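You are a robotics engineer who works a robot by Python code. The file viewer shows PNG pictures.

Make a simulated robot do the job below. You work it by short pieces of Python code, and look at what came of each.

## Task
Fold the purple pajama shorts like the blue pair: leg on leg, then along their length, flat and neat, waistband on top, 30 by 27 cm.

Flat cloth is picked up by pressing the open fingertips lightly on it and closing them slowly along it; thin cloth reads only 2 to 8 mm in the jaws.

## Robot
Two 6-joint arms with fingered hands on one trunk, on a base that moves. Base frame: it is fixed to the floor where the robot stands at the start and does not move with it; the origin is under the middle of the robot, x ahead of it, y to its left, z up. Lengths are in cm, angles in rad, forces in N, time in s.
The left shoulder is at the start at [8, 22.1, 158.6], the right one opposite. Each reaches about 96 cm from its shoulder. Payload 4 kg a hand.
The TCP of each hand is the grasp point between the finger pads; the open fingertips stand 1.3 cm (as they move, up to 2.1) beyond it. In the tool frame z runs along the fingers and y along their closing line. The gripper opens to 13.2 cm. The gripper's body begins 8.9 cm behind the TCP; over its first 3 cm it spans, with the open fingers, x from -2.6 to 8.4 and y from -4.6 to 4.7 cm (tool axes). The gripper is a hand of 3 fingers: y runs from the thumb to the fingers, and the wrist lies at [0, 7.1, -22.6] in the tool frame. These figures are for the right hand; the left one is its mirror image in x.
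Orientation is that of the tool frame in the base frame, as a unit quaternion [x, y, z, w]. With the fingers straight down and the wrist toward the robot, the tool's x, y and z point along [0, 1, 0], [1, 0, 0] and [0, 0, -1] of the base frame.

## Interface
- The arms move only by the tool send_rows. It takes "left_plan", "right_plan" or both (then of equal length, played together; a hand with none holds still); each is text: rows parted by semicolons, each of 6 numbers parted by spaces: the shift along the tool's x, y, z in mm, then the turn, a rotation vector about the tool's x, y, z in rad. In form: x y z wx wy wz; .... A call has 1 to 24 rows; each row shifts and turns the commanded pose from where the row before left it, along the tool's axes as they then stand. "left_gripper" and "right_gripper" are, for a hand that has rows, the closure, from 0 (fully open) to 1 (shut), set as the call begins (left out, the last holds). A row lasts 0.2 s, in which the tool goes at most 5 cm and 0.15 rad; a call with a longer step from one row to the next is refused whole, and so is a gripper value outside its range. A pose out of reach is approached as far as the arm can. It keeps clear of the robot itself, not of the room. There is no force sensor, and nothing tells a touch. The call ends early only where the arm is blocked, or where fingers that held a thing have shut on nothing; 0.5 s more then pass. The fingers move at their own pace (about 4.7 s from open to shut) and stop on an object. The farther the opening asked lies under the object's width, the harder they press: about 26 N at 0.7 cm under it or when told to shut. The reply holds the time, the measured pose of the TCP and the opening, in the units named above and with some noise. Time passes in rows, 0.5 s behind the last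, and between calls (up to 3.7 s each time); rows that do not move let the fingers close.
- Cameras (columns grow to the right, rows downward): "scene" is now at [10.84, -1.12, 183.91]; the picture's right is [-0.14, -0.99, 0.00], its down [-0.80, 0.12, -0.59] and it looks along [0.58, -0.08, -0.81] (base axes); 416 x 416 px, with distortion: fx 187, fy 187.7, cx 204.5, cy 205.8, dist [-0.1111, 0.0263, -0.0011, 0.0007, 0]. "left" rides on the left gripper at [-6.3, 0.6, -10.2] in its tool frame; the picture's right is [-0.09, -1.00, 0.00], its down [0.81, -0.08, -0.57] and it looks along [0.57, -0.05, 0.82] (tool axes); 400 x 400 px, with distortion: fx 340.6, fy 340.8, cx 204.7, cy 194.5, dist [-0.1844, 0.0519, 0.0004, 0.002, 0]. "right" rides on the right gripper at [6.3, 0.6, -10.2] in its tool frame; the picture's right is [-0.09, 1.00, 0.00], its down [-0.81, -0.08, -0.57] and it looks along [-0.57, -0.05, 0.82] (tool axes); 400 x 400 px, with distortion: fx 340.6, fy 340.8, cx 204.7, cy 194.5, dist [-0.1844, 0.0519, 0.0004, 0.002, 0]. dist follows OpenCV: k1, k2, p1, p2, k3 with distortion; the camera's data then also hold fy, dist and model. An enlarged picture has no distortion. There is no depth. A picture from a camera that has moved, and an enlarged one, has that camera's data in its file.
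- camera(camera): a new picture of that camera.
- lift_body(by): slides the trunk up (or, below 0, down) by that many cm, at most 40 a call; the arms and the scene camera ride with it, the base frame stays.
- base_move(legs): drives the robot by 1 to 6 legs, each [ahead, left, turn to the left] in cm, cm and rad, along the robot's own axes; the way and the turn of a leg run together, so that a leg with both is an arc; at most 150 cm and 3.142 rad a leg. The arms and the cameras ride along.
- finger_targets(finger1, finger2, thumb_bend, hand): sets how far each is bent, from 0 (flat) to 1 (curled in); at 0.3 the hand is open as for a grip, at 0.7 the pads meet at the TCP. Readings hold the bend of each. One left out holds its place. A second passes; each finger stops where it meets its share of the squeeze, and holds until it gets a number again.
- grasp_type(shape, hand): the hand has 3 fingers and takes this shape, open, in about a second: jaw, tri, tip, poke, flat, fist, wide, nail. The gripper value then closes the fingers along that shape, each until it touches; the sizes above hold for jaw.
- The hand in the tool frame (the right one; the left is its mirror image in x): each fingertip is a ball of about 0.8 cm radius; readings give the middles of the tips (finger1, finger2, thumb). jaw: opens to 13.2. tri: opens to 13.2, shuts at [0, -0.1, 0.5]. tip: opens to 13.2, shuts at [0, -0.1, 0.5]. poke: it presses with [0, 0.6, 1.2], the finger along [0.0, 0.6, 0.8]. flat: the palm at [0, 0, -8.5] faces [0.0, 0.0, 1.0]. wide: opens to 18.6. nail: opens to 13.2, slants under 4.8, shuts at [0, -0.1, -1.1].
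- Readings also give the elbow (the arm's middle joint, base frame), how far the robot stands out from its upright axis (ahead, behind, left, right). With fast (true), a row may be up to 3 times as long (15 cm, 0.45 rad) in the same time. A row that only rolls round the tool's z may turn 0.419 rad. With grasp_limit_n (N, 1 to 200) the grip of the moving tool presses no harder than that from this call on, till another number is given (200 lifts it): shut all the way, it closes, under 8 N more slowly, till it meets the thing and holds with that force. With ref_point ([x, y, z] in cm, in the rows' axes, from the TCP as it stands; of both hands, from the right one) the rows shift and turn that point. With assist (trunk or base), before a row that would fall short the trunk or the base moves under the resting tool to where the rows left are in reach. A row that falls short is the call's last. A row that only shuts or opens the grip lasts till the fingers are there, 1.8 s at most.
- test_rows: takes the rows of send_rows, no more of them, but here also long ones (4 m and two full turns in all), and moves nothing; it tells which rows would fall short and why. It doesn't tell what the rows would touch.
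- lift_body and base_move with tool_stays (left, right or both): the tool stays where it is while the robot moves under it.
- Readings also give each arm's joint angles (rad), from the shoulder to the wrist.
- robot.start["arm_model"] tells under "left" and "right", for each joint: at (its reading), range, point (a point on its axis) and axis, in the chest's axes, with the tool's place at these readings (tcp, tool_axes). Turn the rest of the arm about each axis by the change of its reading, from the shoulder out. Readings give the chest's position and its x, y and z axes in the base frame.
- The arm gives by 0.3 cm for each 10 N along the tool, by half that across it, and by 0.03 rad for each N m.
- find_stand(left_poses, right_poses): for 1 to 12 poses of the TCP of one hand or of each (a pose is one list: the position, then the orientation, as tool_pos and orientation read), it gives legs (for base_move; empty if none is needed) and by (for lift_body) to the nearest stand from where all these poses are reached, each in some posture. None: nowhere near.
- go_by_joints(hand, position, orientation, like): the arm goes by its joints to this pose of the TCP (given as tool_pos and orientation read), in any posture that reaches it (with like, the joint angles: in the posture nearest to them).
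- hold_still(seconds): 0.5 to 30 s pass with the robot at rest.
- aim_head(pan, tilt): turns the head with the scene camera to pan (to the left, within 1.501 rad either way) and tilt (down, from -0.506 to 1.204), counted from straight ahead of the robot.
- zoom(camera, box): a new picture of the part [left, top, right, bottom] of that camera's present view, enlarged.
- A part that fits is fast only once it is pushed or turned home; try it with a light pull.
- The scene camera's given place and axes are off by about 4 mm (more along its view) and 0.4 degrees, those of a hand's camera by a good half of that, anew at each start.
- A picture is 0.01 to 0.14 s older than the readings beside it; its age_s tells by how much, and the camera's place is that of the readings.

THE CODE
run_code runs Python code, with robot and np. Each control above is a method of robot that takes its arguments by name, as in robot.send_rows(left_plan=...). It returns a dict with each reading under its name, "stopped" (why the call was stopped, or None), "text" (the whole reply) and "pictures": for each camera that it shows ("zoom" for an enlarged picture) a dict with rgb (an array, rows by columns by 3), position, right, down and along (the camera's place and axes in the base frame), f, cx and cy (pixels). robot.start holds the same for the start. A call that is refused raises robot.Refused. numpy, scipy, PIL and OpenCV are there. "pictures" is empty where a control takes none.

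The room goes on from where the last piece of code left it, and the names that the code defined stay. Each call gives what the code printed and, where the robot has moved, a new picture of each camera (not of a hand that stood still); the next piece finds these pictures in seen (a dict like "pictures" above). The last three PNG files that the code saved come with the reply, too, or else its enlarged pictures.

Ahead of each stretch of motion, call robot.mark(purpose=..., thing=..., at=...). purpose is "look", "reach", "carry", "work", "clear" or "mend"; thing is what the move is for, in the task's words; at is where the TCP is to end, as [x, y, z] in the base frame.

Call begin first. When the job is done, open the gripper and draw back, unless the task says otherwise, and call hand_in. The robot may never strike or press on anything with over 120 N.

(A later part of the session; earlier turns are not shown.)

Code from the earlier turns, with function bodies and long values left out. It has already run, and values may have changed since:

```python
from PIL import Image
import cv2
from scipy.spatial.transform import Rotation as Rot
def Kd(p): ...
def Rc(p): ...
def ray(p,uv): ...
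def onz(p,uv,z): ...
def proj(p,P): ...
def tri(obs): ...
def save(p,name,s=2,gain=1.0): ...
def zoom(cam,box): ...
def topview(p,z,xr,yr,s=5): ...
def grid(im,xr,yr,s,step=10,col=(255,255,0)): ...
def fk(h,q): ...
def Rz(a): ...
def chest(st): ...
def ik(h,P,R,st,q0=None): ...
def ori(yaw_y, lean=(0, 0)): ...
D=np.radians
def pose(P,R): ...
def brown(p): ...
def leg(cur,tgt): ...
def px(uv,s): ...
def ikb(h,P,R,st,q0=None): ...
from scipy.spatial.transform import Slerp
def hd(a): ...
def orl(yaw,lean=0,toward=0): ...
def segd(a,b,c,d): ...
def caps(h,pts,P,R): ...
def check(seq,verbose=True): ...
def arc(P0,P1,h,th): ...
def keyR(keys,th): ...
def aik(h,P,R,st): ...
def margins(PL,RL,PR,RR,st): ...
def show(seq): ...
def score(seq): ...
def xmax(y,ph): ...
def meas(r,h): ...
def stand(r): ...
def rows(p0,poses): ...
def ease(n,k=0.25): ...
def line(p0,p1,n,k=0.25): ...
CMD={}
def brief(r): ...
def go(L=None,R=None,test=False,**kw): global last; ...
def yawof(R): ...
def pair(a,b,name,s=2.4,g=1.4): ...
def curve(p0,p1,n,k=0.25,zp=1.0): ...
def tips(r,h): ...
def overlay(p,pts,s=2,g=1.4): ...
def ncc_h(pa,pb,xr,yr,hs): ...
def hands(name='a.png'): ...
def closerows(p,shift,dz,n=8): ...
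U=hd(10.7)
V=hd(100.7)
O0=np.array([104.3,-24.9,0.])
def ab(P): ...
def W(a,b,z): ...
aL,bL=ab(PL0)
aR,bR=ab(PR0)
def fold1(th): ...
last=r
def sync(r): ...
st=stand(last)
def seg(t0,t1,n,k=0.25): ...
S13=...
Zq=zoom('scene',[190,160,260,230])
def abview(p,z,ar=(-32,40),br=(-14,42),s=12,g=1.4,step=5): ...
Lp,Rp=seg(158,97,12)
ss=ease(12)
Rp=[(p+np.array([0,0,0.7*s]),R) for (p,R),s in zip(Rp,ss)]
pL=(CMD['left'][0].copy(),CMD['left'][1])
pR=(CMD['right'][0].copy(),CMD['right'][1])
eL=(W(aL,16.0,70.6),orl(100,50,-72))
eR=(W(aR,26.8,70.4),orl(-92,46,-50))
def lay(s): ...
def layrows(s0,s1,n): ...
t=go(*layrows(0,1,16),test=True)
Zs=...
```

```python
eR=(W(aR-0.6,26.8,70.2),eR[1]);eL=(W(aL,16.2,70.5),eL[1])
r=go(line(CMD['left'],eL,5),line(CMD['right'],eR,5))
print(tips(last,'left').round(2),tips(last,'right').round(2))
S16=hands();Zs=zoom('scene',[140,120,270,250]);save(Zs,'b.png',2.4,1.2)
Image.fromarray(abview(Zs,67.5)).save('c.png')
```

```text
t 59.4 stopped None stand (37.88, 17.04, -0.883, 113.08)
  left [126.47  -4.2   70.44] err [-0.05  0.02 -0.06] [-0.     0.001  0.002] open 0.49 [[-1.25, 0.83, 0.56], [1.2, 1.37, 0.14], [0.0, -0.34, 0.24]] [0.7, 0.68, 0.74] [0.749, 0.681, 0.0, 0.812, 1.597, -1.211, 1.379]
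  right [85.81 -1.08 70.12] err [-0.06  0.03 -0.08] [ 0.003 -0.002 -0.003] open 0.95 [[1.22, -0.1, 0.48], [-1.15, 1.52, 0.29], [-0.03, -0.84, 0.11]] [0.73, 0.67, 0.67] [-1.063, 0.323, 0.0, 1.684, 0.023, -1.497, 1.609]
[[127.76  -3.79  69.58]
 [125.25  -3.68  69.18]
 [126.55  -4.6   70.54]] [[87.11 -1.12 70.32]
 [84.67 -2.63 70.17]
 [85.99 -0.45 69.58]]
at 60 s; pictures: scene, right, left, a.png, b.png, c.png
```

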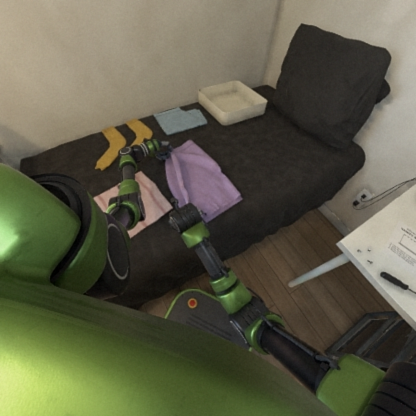

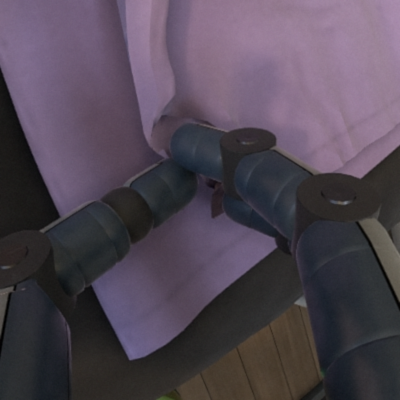

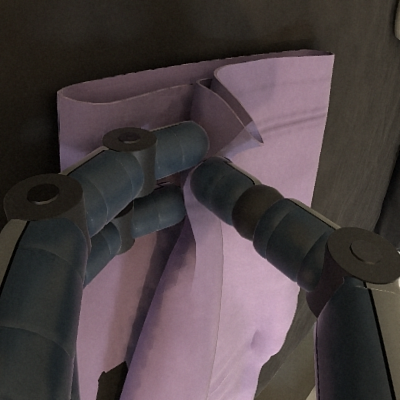

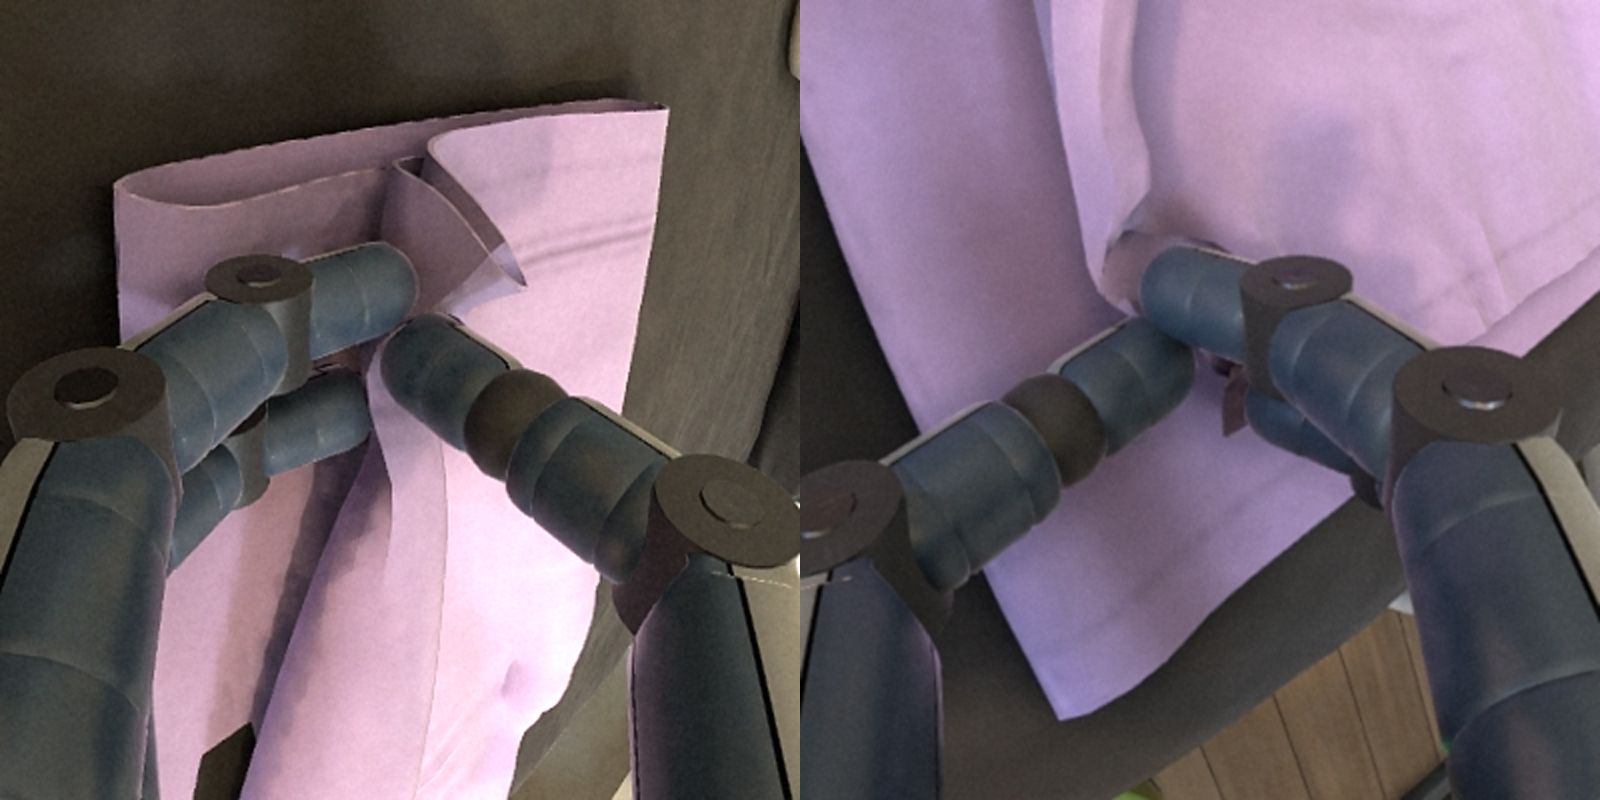

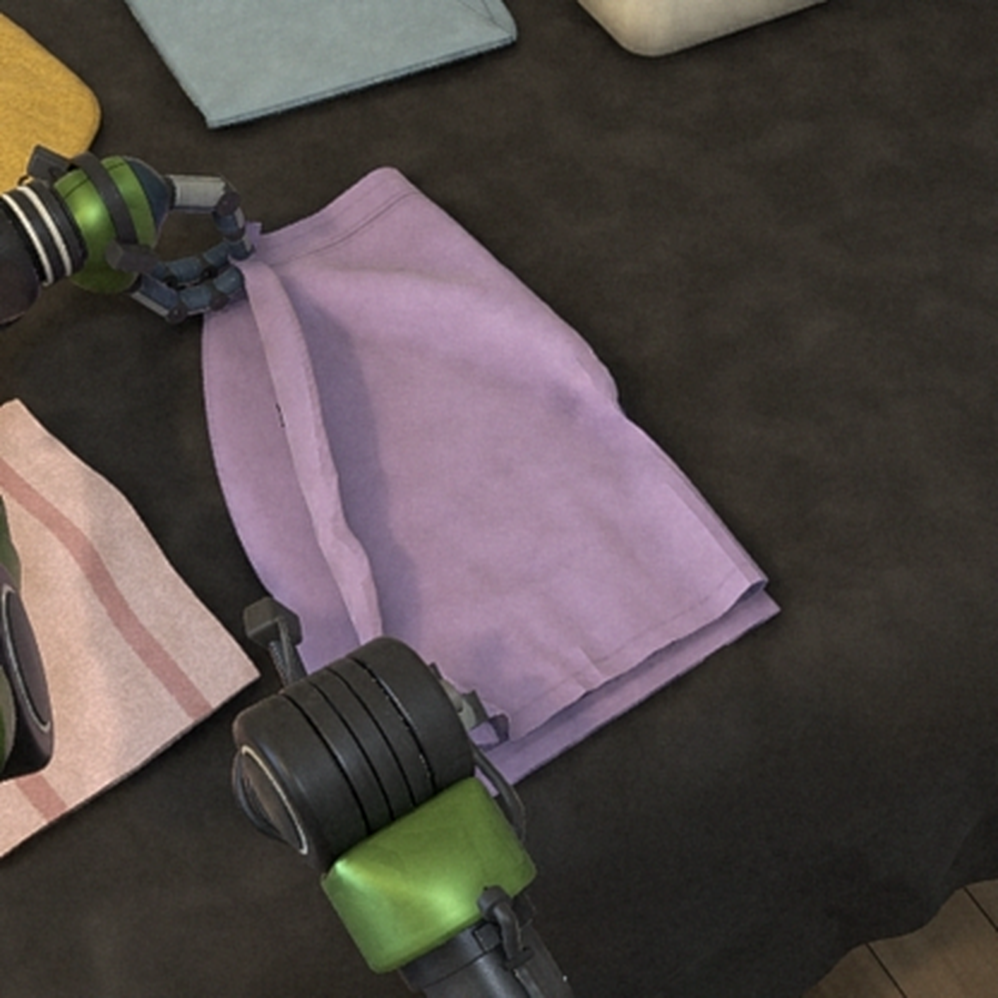

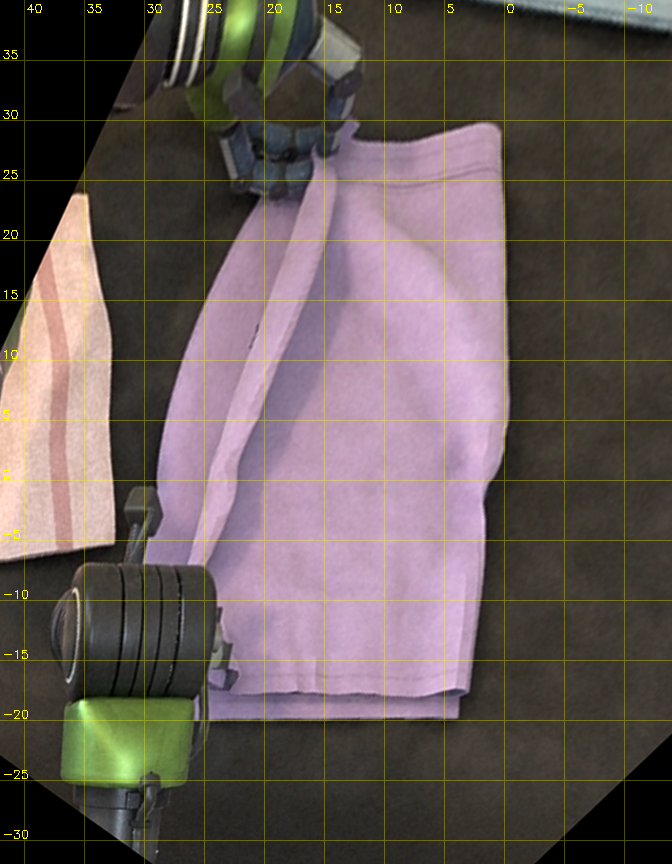

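```python
def via(p0,pts,ns):
    out=[];p=p0
    for q,n in zip(pts,ns): out+=line(p,q,n,0);p=q
    return out
a0,b0=CMD['left'],CMD['right'];Zv=np.array([0,0,1.])
Lp=via(a0,[(a0[0]+0.5*V+1.3*Zv,a0[1]),(a0[0]+4*V+2.5*Zv,a0[1]),(a0[0]+7*V+8*Zv,a0[1])],[6,4,4])
Rp=via(b0,[(b0[0]+0.4*V+0.9*Zv-0.3*U,b0[1]),(b0[0]+3.5*V+2.5*Zv-2.0*U,b0[1]),(b0[0]+4*V+8*Zv-3*U,b0[1])],[6,4,4])
show([(*a,*b,st) for a,b in list(zip(Lp,Rp))[5::4]])
t=go(Lp,Rp,test=True)
if 'every row is in reach' in t['text']:
    robot.mark(purpose='clear',thing='purple pajama shorts',at=Rp[-1][0].tolist())
    r=go(Lp,Rp,left_gripper=0.7,right_gripper=0.66)
    S17=hands();Zs=zoom('scene',[140,120,270,250]);save(Zs,'b.png',2.4,1.2)
    Image.fromarray(abview(Zs,67.8)).save('c.png')
```

```text
L r3.1 j0.79 [ 0.8  0.7  0.8  1.6 -1.2  1.4] [87. 21. 87.] |R r18.5 j0.49 [-1.1  0.3  1.7  0.  -1.5  1.6] [42. -0. 79.] gap 6 tr -0
L r4.5 j0.73 [ 0.8  0.7  0.9  1.6 -1.3  1.5] [86. 23. 86.] |R r20.6 j0.43 [-1.1  0.3  1.8 -0.  -1.6  1.7] [41.  1. 79.] gap 4 tr -1
L r7.5 j0.68 [ 0.9  0.6  1.1  1.5 -1.3  1.7] [85. 24. 85.] |R r23.5 j0.27 [-1.1  0.4  1.9 -0.  -1.7  1.7] [42.  1. 79.] gap 4 tr -2
every row is in reach
left fingertips at the last pose, as now bent (base frame): [[126.4, 3.0, 77.6], [123.9, 3.1, 77.2], [125.2, 2.3, 78.5]]
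right fingertips at the last pose, as now bent (base frame): [[83.5, 2.2, 78.3], [81.0, 0.7, 78.1], [82.4, 2.9, 77.5]]
t 62.8 stopped None stand (37.88, 17.04, -0.883, 113.07)
  left [125.12   2.65  78.4 ] err [-0.1  -0.01 -0.1 ] [0.001 0.001 0.002] open 4.08 [[-1.19, 2.77, 0.51], [1.17, 2.8, 0.52], [-0.08, -2.88, 0.43]] [0.58, 0.58, 0.57] [0.86, 0.597, 0.0, 1.19, 1.511, -1.33, 1.684]
  right [82.19  2.25 78.13] err [ 0.01 -0.02 -0.07] [ 0.004 -0.001 -0.   ] open 4.51 [[1.12, 3.11, 0.45], [-1.16, 2.96, 0.56], [0.05, -3.27, 0.42]] [0.56, 0.57, 0.56] [-1.148, 0.347, 0.0, 1.906, -0.017, -1.744, 1.681]
at 63 s; pictures: scene, right, left, a.png, b.png, c.png
```

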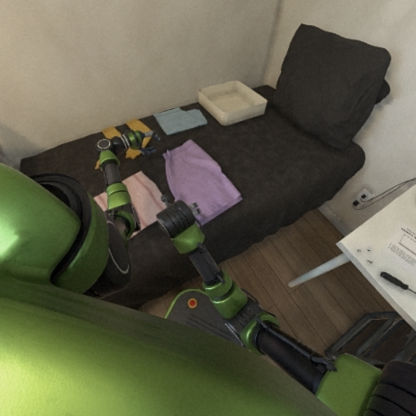

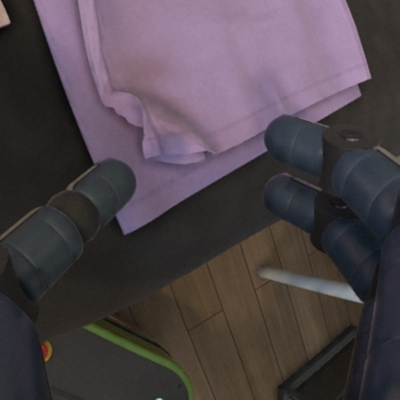

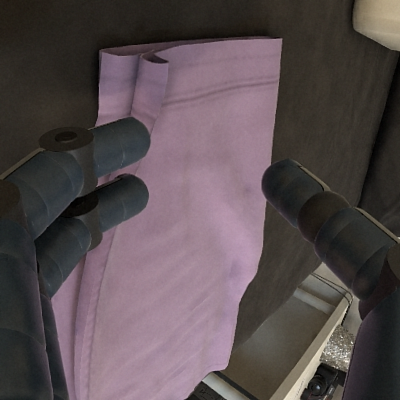

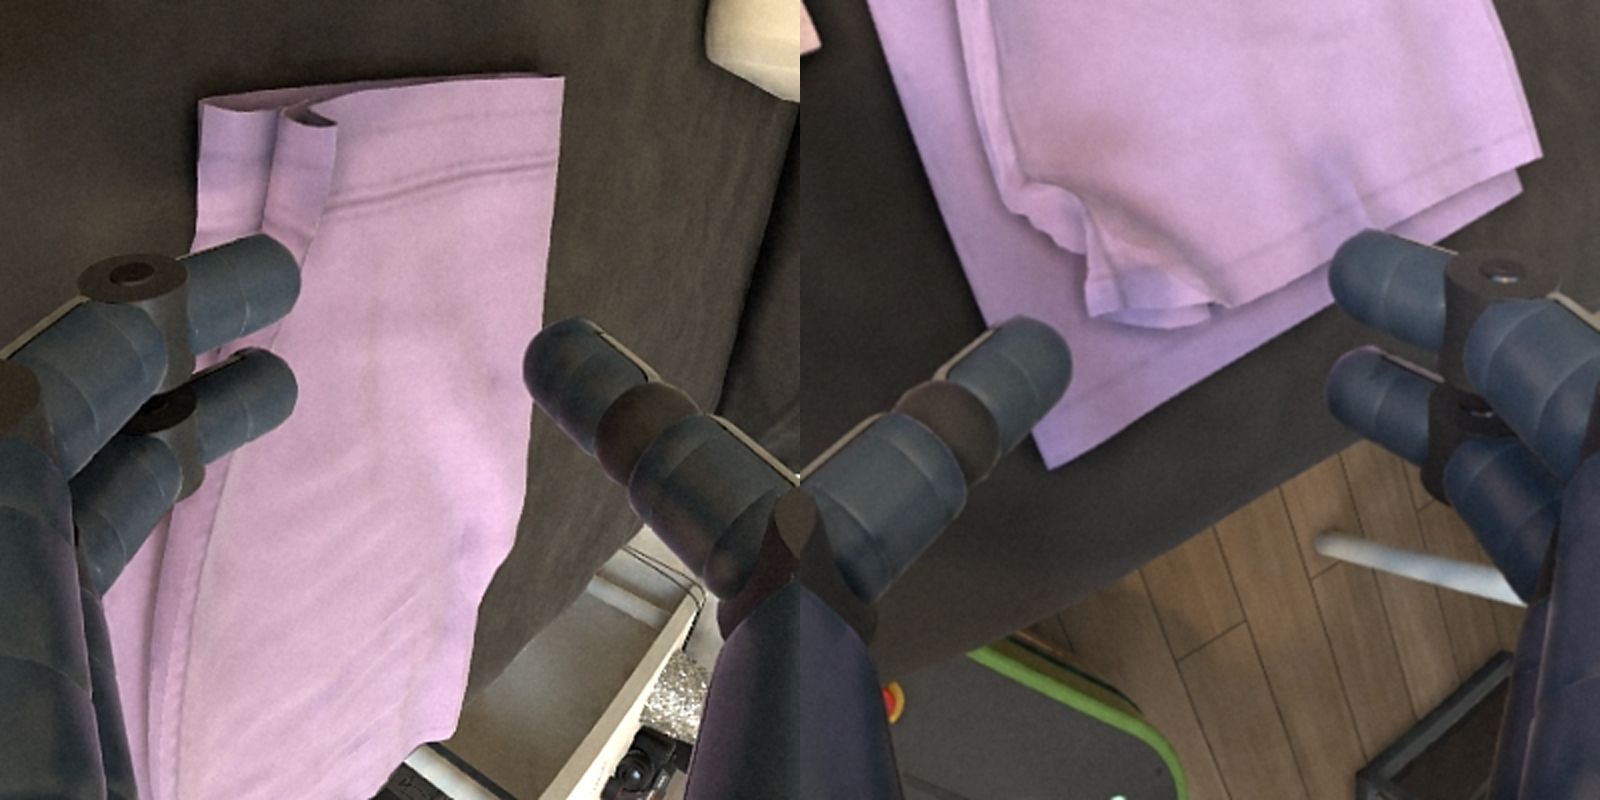

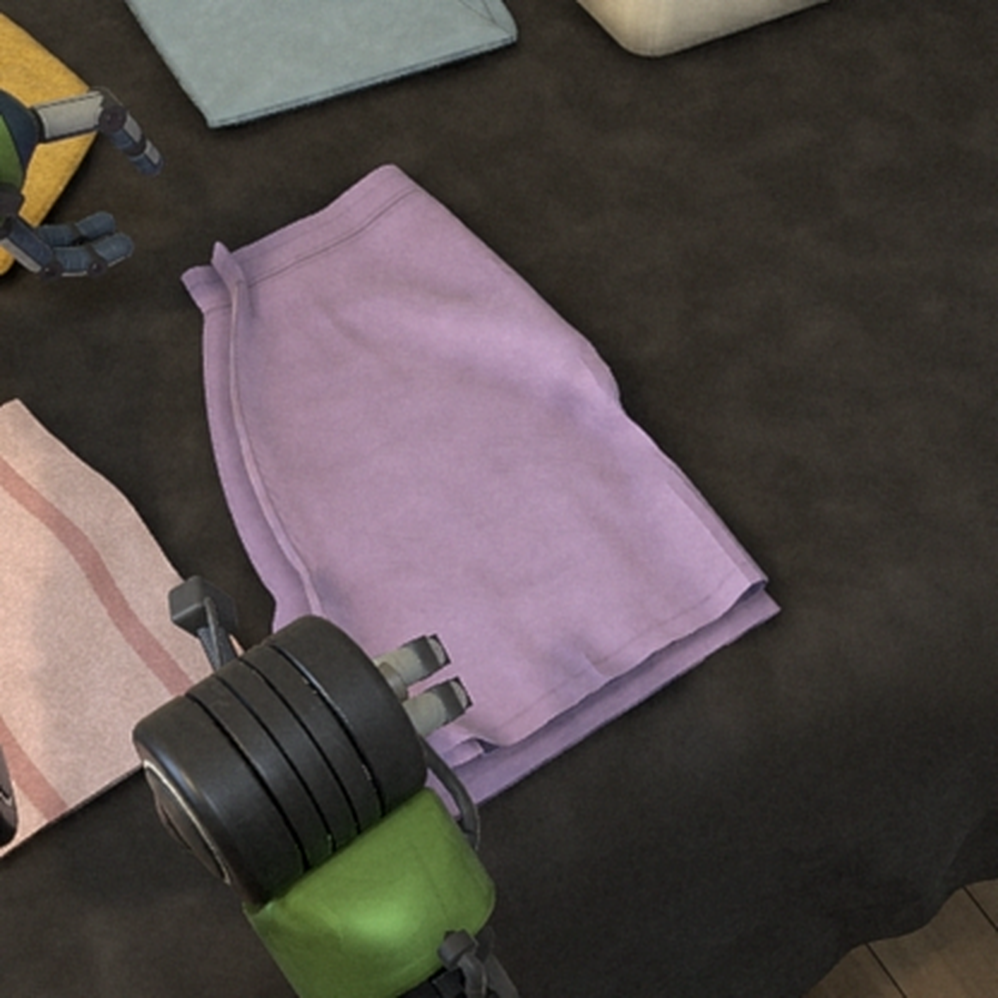

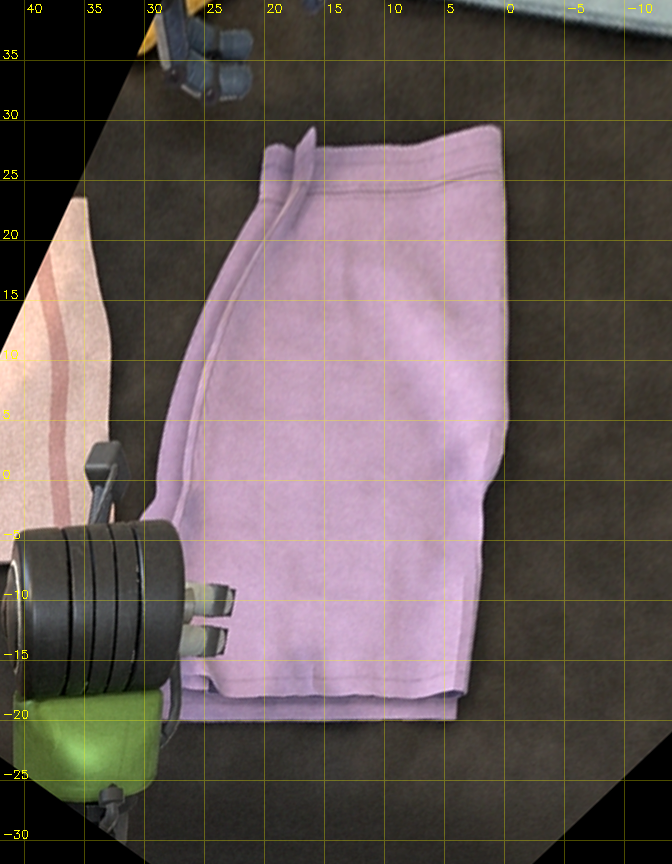

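```python
za=zoom('left',[70,15,210,155]);save(za,'a.png',2.2,1.4)
zb=zoom('right',[60,40,250,230]);save(zb,'b.png',2.2,1.4)
zc=zoom('scene',[155,140,215,200]);save(zc,'c.png',2.2,1.3)
```

```text
at 63 s; pictures: a.png, b.png, c.png
```

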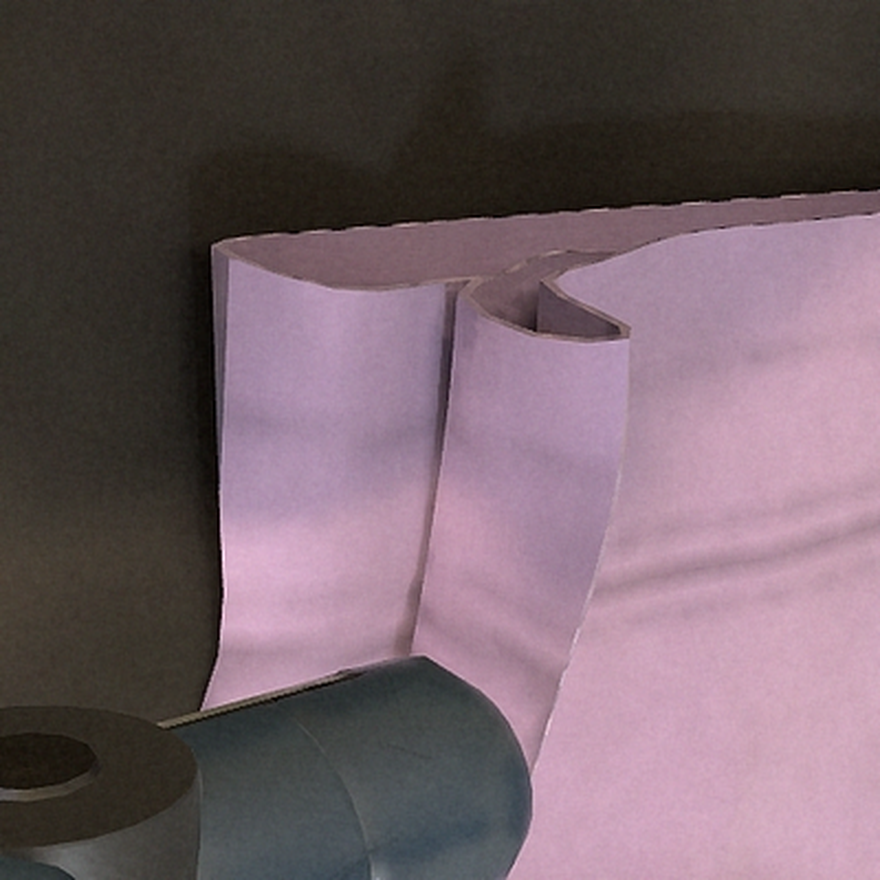

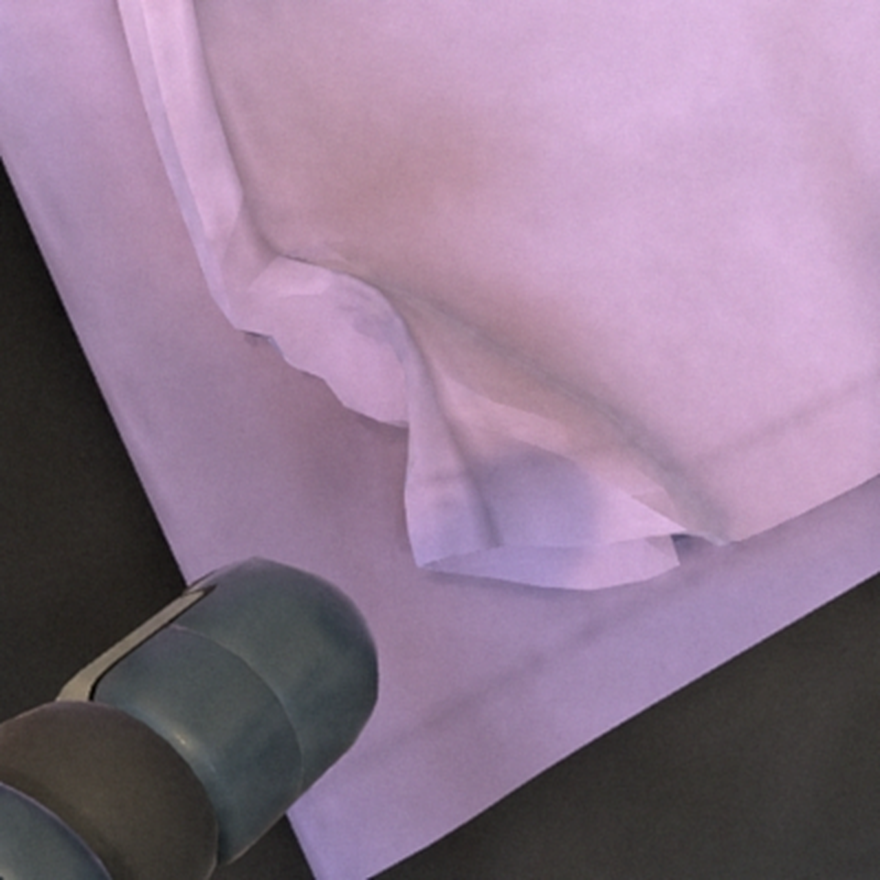

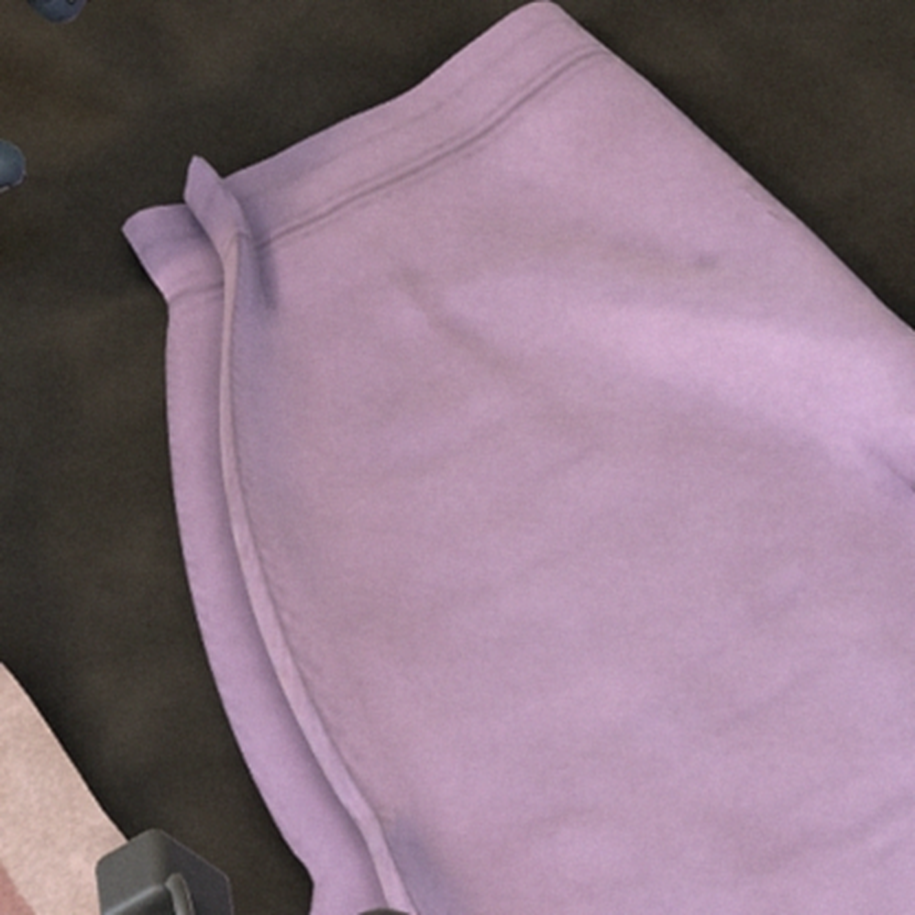

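```python
def tooluv(p,pose_,uv,x=0):
    o,v=ray(p,uv);P,R=pose_;o=R.T@(o-P);v=R.T@v;return (o+v*(x-o[0])/v[0]).round(1)
pl=meas(last,'left')
print('thumb tip,knuckle,next',[tooluv(S17['left'],pl,px(uv,2)) for uv in[(572,365),(648,432),(790,520)]])
pr=meas(last,'right')
print('thumb tip,knuckle,next',[tooluv(S17['right'],pr,px(uv,2)) for uv in[(225,365),(148,430)]])
print('curl top',*[(ab(X).round(1),X[2].round(1),e) for X,e in[tri([(za,px((630,335),2.2)),(zc,px((197,157),2.2))])]])
print('low corner',*[(ab(X).round(1),X[2].round(1),e) for X,e in[tri([(za,px((213,243),2.2)),(zc,px((122,229),2.2))])]])
print('fold corner',*[(ab(X).round(1),X[2].round(1),e) for X,e in[tri([(S17['left'],px((563,76),2)),(zc,px((550,3),2.2))])]])
print('top inner hem',*[(ab(X).round(1),X[2].round(1),e) for X,e in[tri([(S17['right'],px((742,156),2)),(Zs,px((768,581),2.4))])]])
print('low inner hem',*[(ab(X).round(1),X[2].round(1),e) for X,e in[tri([(S17['right'],px((722,190),2)),(Zs,px((780,609),2.4))])]])
Image.fromarray(np.hstack([abview(S17['right'],68.2,(-26,6),(-2,36),20),abview(S17['left'],68.2,(0,32),(-2,36),20)])).save('a.png')
```

```text
thumb tip,knuckle,next [array([ 0. , -3. ,  0.1]), array([ 0. , -3.9, -1.7]), array([ 0. , -5.6, -3.6])]
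thumb tip,knuckle,next [array([ 0. , -3.4,  0.2]), array([ 0. , -4.4, -1.6])]
curl top (array([27.8, 16.3]), np.float64(69.3), [0.23, 0.23])
low corner (array([28.7, 19.5]), np.float64(66.7), [0.09, 0.09])
fold corner (array([28.9,  0.5]), np.float64(68.4), [0.34, 0.34])
top inner hem (array([-17.8,   3.4]), np.float64(68.4), [0.32, 0.32])
low inner hem (array([-19.1,   3.1]), np.float64(66.5), [0.21, 0.21])
at 63 s; pictures: a.png
```

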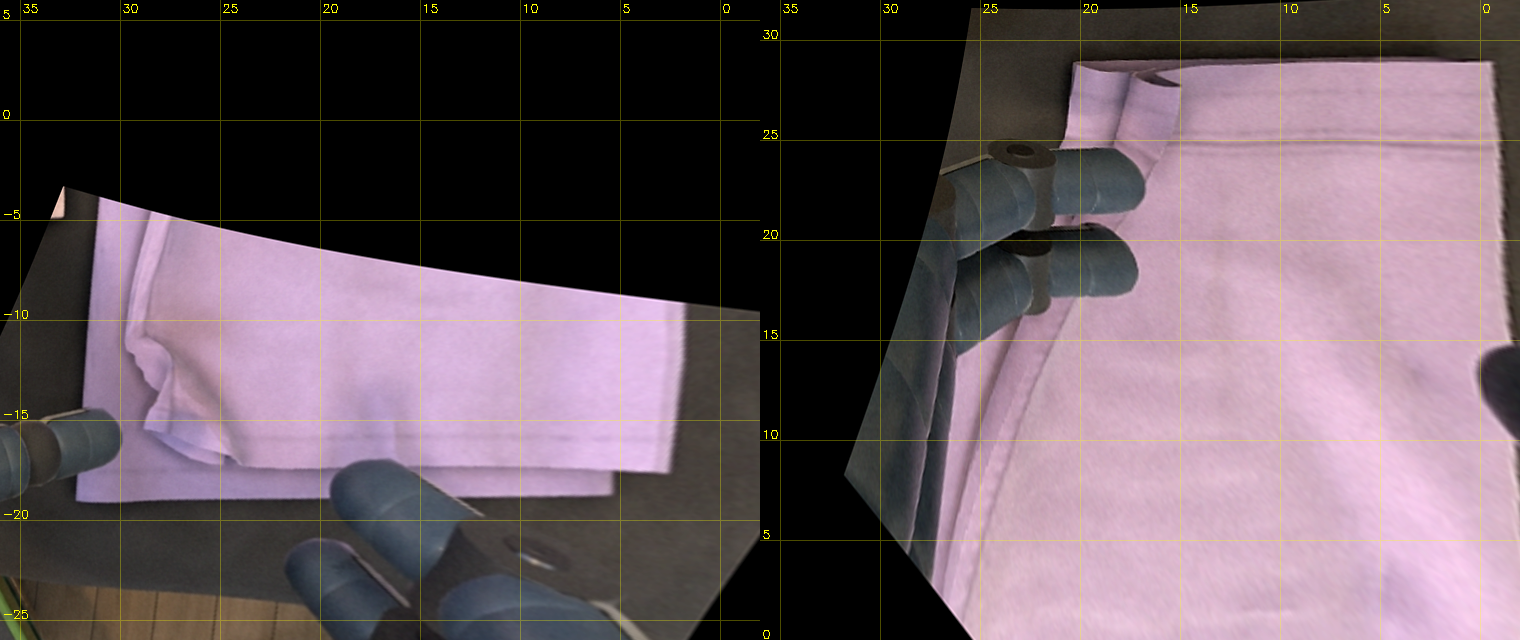

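```python
def leanR(yaw,side,fwd): return ori(D(yaw),(D(side)*(-V)+D(fwd)*U)[:2])
def attip(h,i,P,R): return (np.array(P)-R@np.array(last[h+'_fingertips'][i]),R)
RLs=leanR(100,22,8);RRs=leanR(-100,20,22)
zl=67.2+0.8+0.1;zr=67.15+0.8+0.1
Lk=[attip('left',1,W(24.6,12,zl+3.2),RLs),attip('left',1,W(24.6,12.3,zl),RLs),attip('left',1,W(24.6,19.3,zl),RLs),attip('left',1,W(24.0,22,zl+4),RLs)]
Rk=[attip('right',2,W(-12.8,23.3,zr+3),RRs),attip('right',2,W(-13,23.6,zr),RRs),attip('right',2,W(-17.8,29.8,zr),RRs),attip('right',2,W(-18.8,31,zr+4),RRs)]
show([(*a,*b,st) for a,b in zip(Lk,Rk)])
Lp=via(CMD['left'],Lk,[6,3,8,3]);Rp=via(CMD['right'],Rk,[6,3,8,3])
t=go(Lp,Rp,test=True)
if 'every row is in reach' in t['text']:
    robot.mark(purpose='work',thing='smooth the side edge of the purple pajama shorts',at=Rk[-1][0].tolist())
    r=go(Lp,Rp)
    S18=hands();Zs=zoom('scene',[140,120,270,250]);save(Zs,'b.png',2.4,1.2)
    Image.fromarray(abview(Zs,67.8)).save('c.png')
```

```text
L r2.9 j0.92 [ 0.6  0.9  0.8  1.  -1.1  1.8] [90. 15. 92.] |R r18.4 j0.43 [-0.8  0.4  1.7  0.5 -1.6  1.6] [44. -5. 80.] gap 12 tr 4
L r1.9 j0.88 [ 0.6  0.9  0.7  1.  -1.   1.7] [90. 15. 92.] |R r17.5 j0.50 [-0.8  0.4  1.6  0.5 -1.5  1.6] [43. -5. 79.] gap 13 tr 3
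L r4.9 j0.82 [ 0.7  0.7  1.   1.  -1.2  1.8] [87. 19. 88.] |R r22.9 j0.48 [-0.9  0.2  1.9  0.4 -1.5  1.7] [37. -3. 77.] gap 12 tr 2
L r7.8 j0.70 [ 0.7  0.7  1.1  1.  -1.3  1.9] [86. 20. 87.] |R r25.8 j0.38 [-0.9  0.2  2.   0.4 -1.6  1.7] [38. -3. 77.] gap 11 tr 2
every row is in reach
left fingertips at the last pose, as now bent (base frame): [[125.9, 1.7, 72.4], [123.6, 1.2, 72.1], [125.5, -3.8, 74.5]]
right fingertips at the last pose, as now bent (base frame): [[79.8, -4.2, 73.5], [77.7, -3.8, 72.4], [80.0, 2.0, 71.9]]
t 67.5 stopped None stand (37.88, 17.04, -0.883, 113.07)
  left [125.02  -1.02  73.73] err [-0.18 -0.03 -0.05] [-0.002 -0.003 -0.002] open 4.05 [[-1.23, 2.75, 0.54], [1.19, 2.71, 0.5], [-0.08, -2.88, 0.43]] [0.58, 0.58, 0.57] [0.686, 0.658, 0.0, 1.206, 0.956, -1.316, 1.899]
  right [79.09 -0.95 72.88] err [-0.06  0.   -0.11] [-0.003 -0.001  0.   ] open 4.48 [[1.12, 3.11, 0.45], [-1.16, 2.96, 0.56], [0.05, -3.27, 0.42]] [0.56, 0.57, 0.57] [-0.915, 0.201, 0.0, 1.988, 0.414, -1.635, 1.749]
at 68 s; pictures: scene, right, left, a.png, b.png, c.png
```

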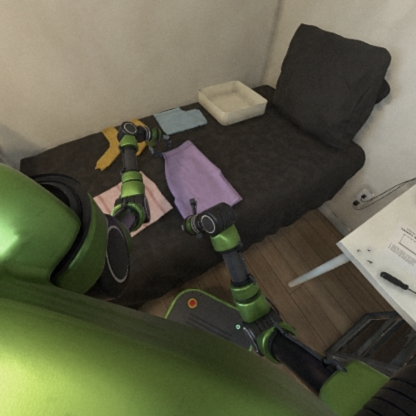

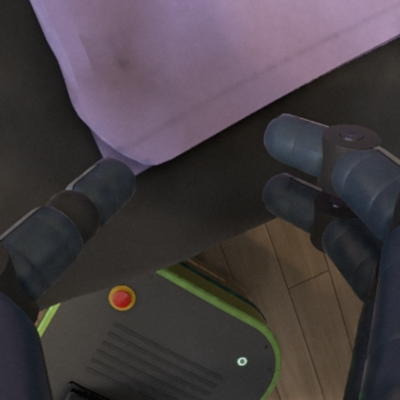

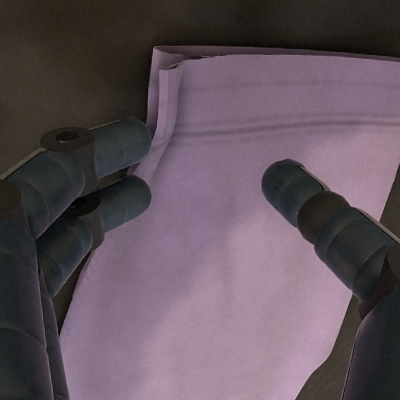

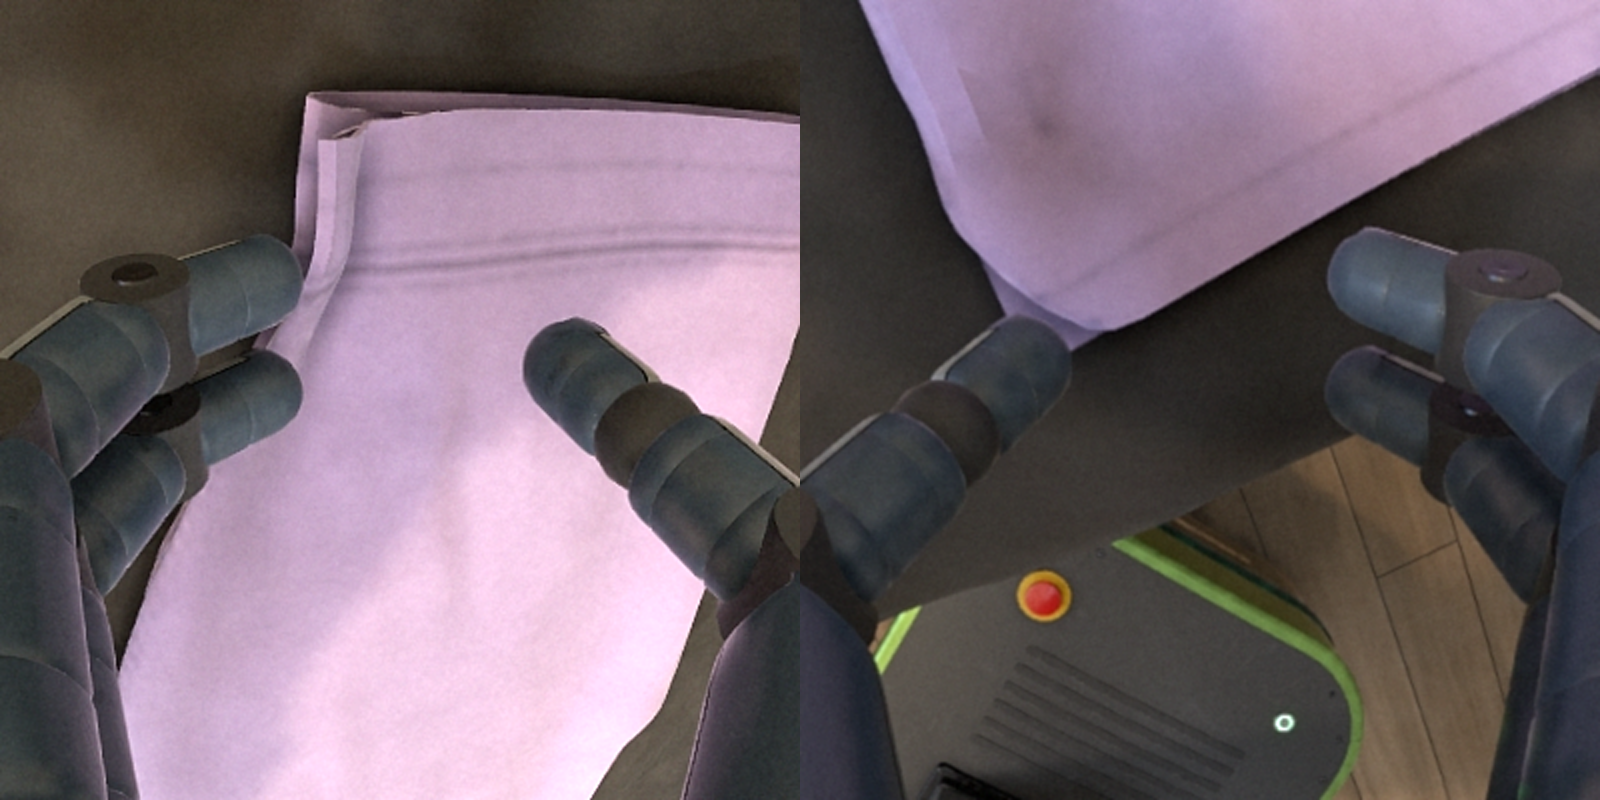

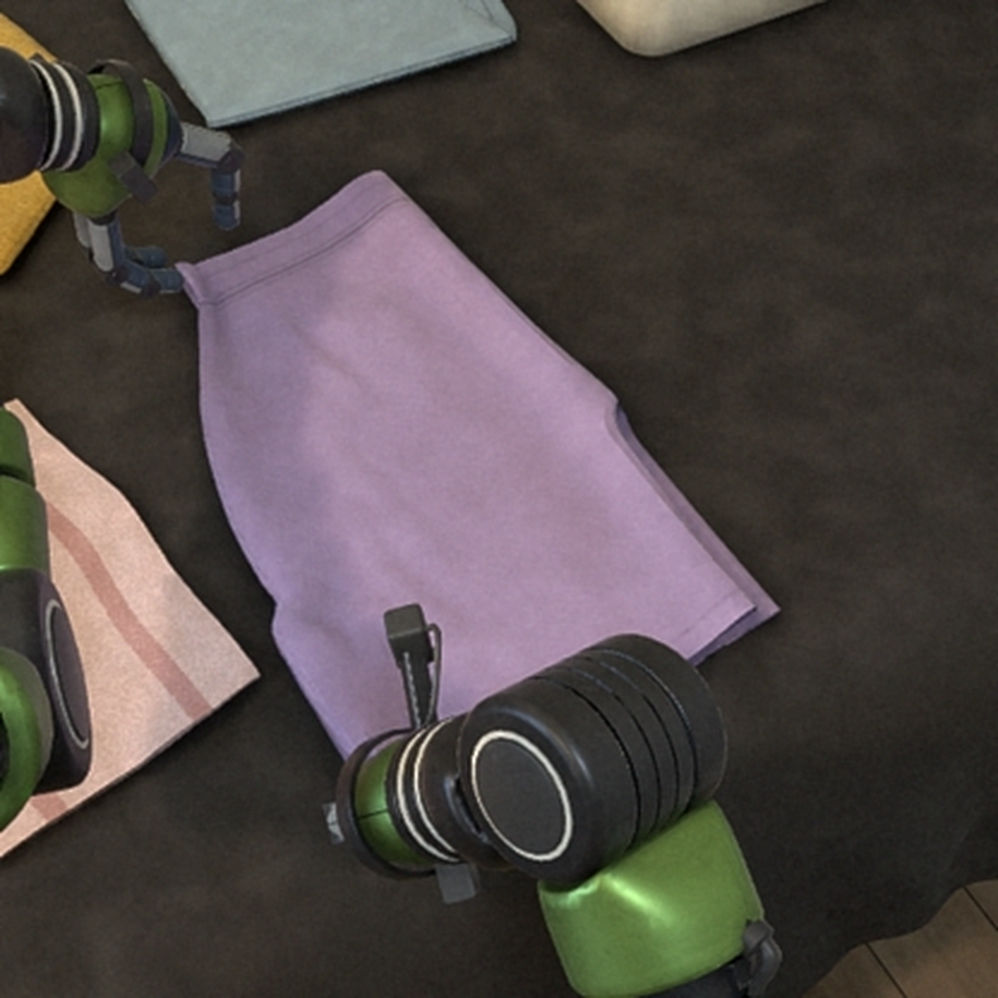

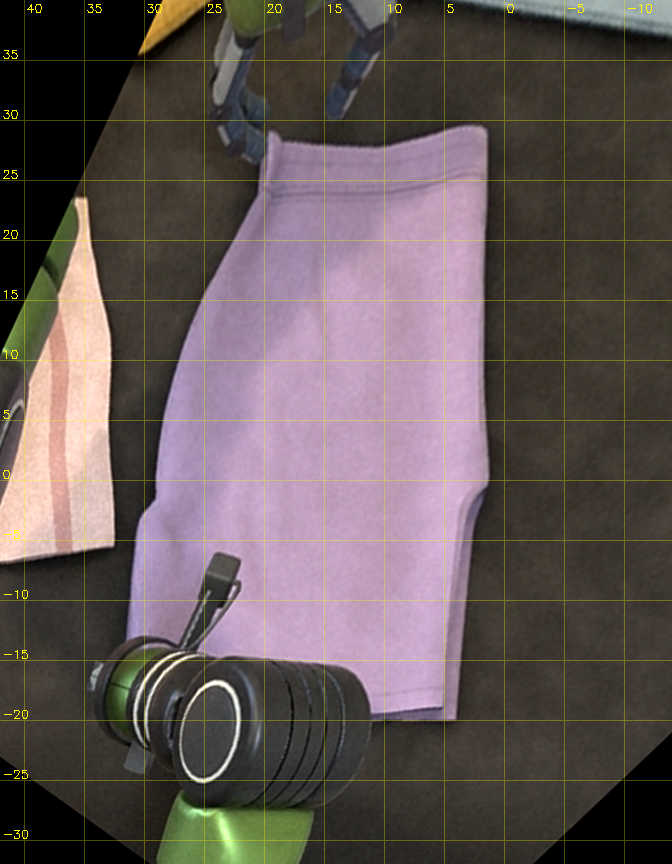

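```python
zb=zoom('right',[50,60,200,210]);save(zb,'a.png',2.2,1.6)
za=zoom('left',[130,20,250,140]);save(za,'b.png',2.2,1.5)
Image.fromarray(np.hstack([abview(S18['right'],67.8,(-26,6),(-2,36),20),abview(S18['left'],67.8,(0,32),(-2,36),20)])).save('c.png')
```

```text
at 68 s; pictures: a.png, b.png, c.png
```

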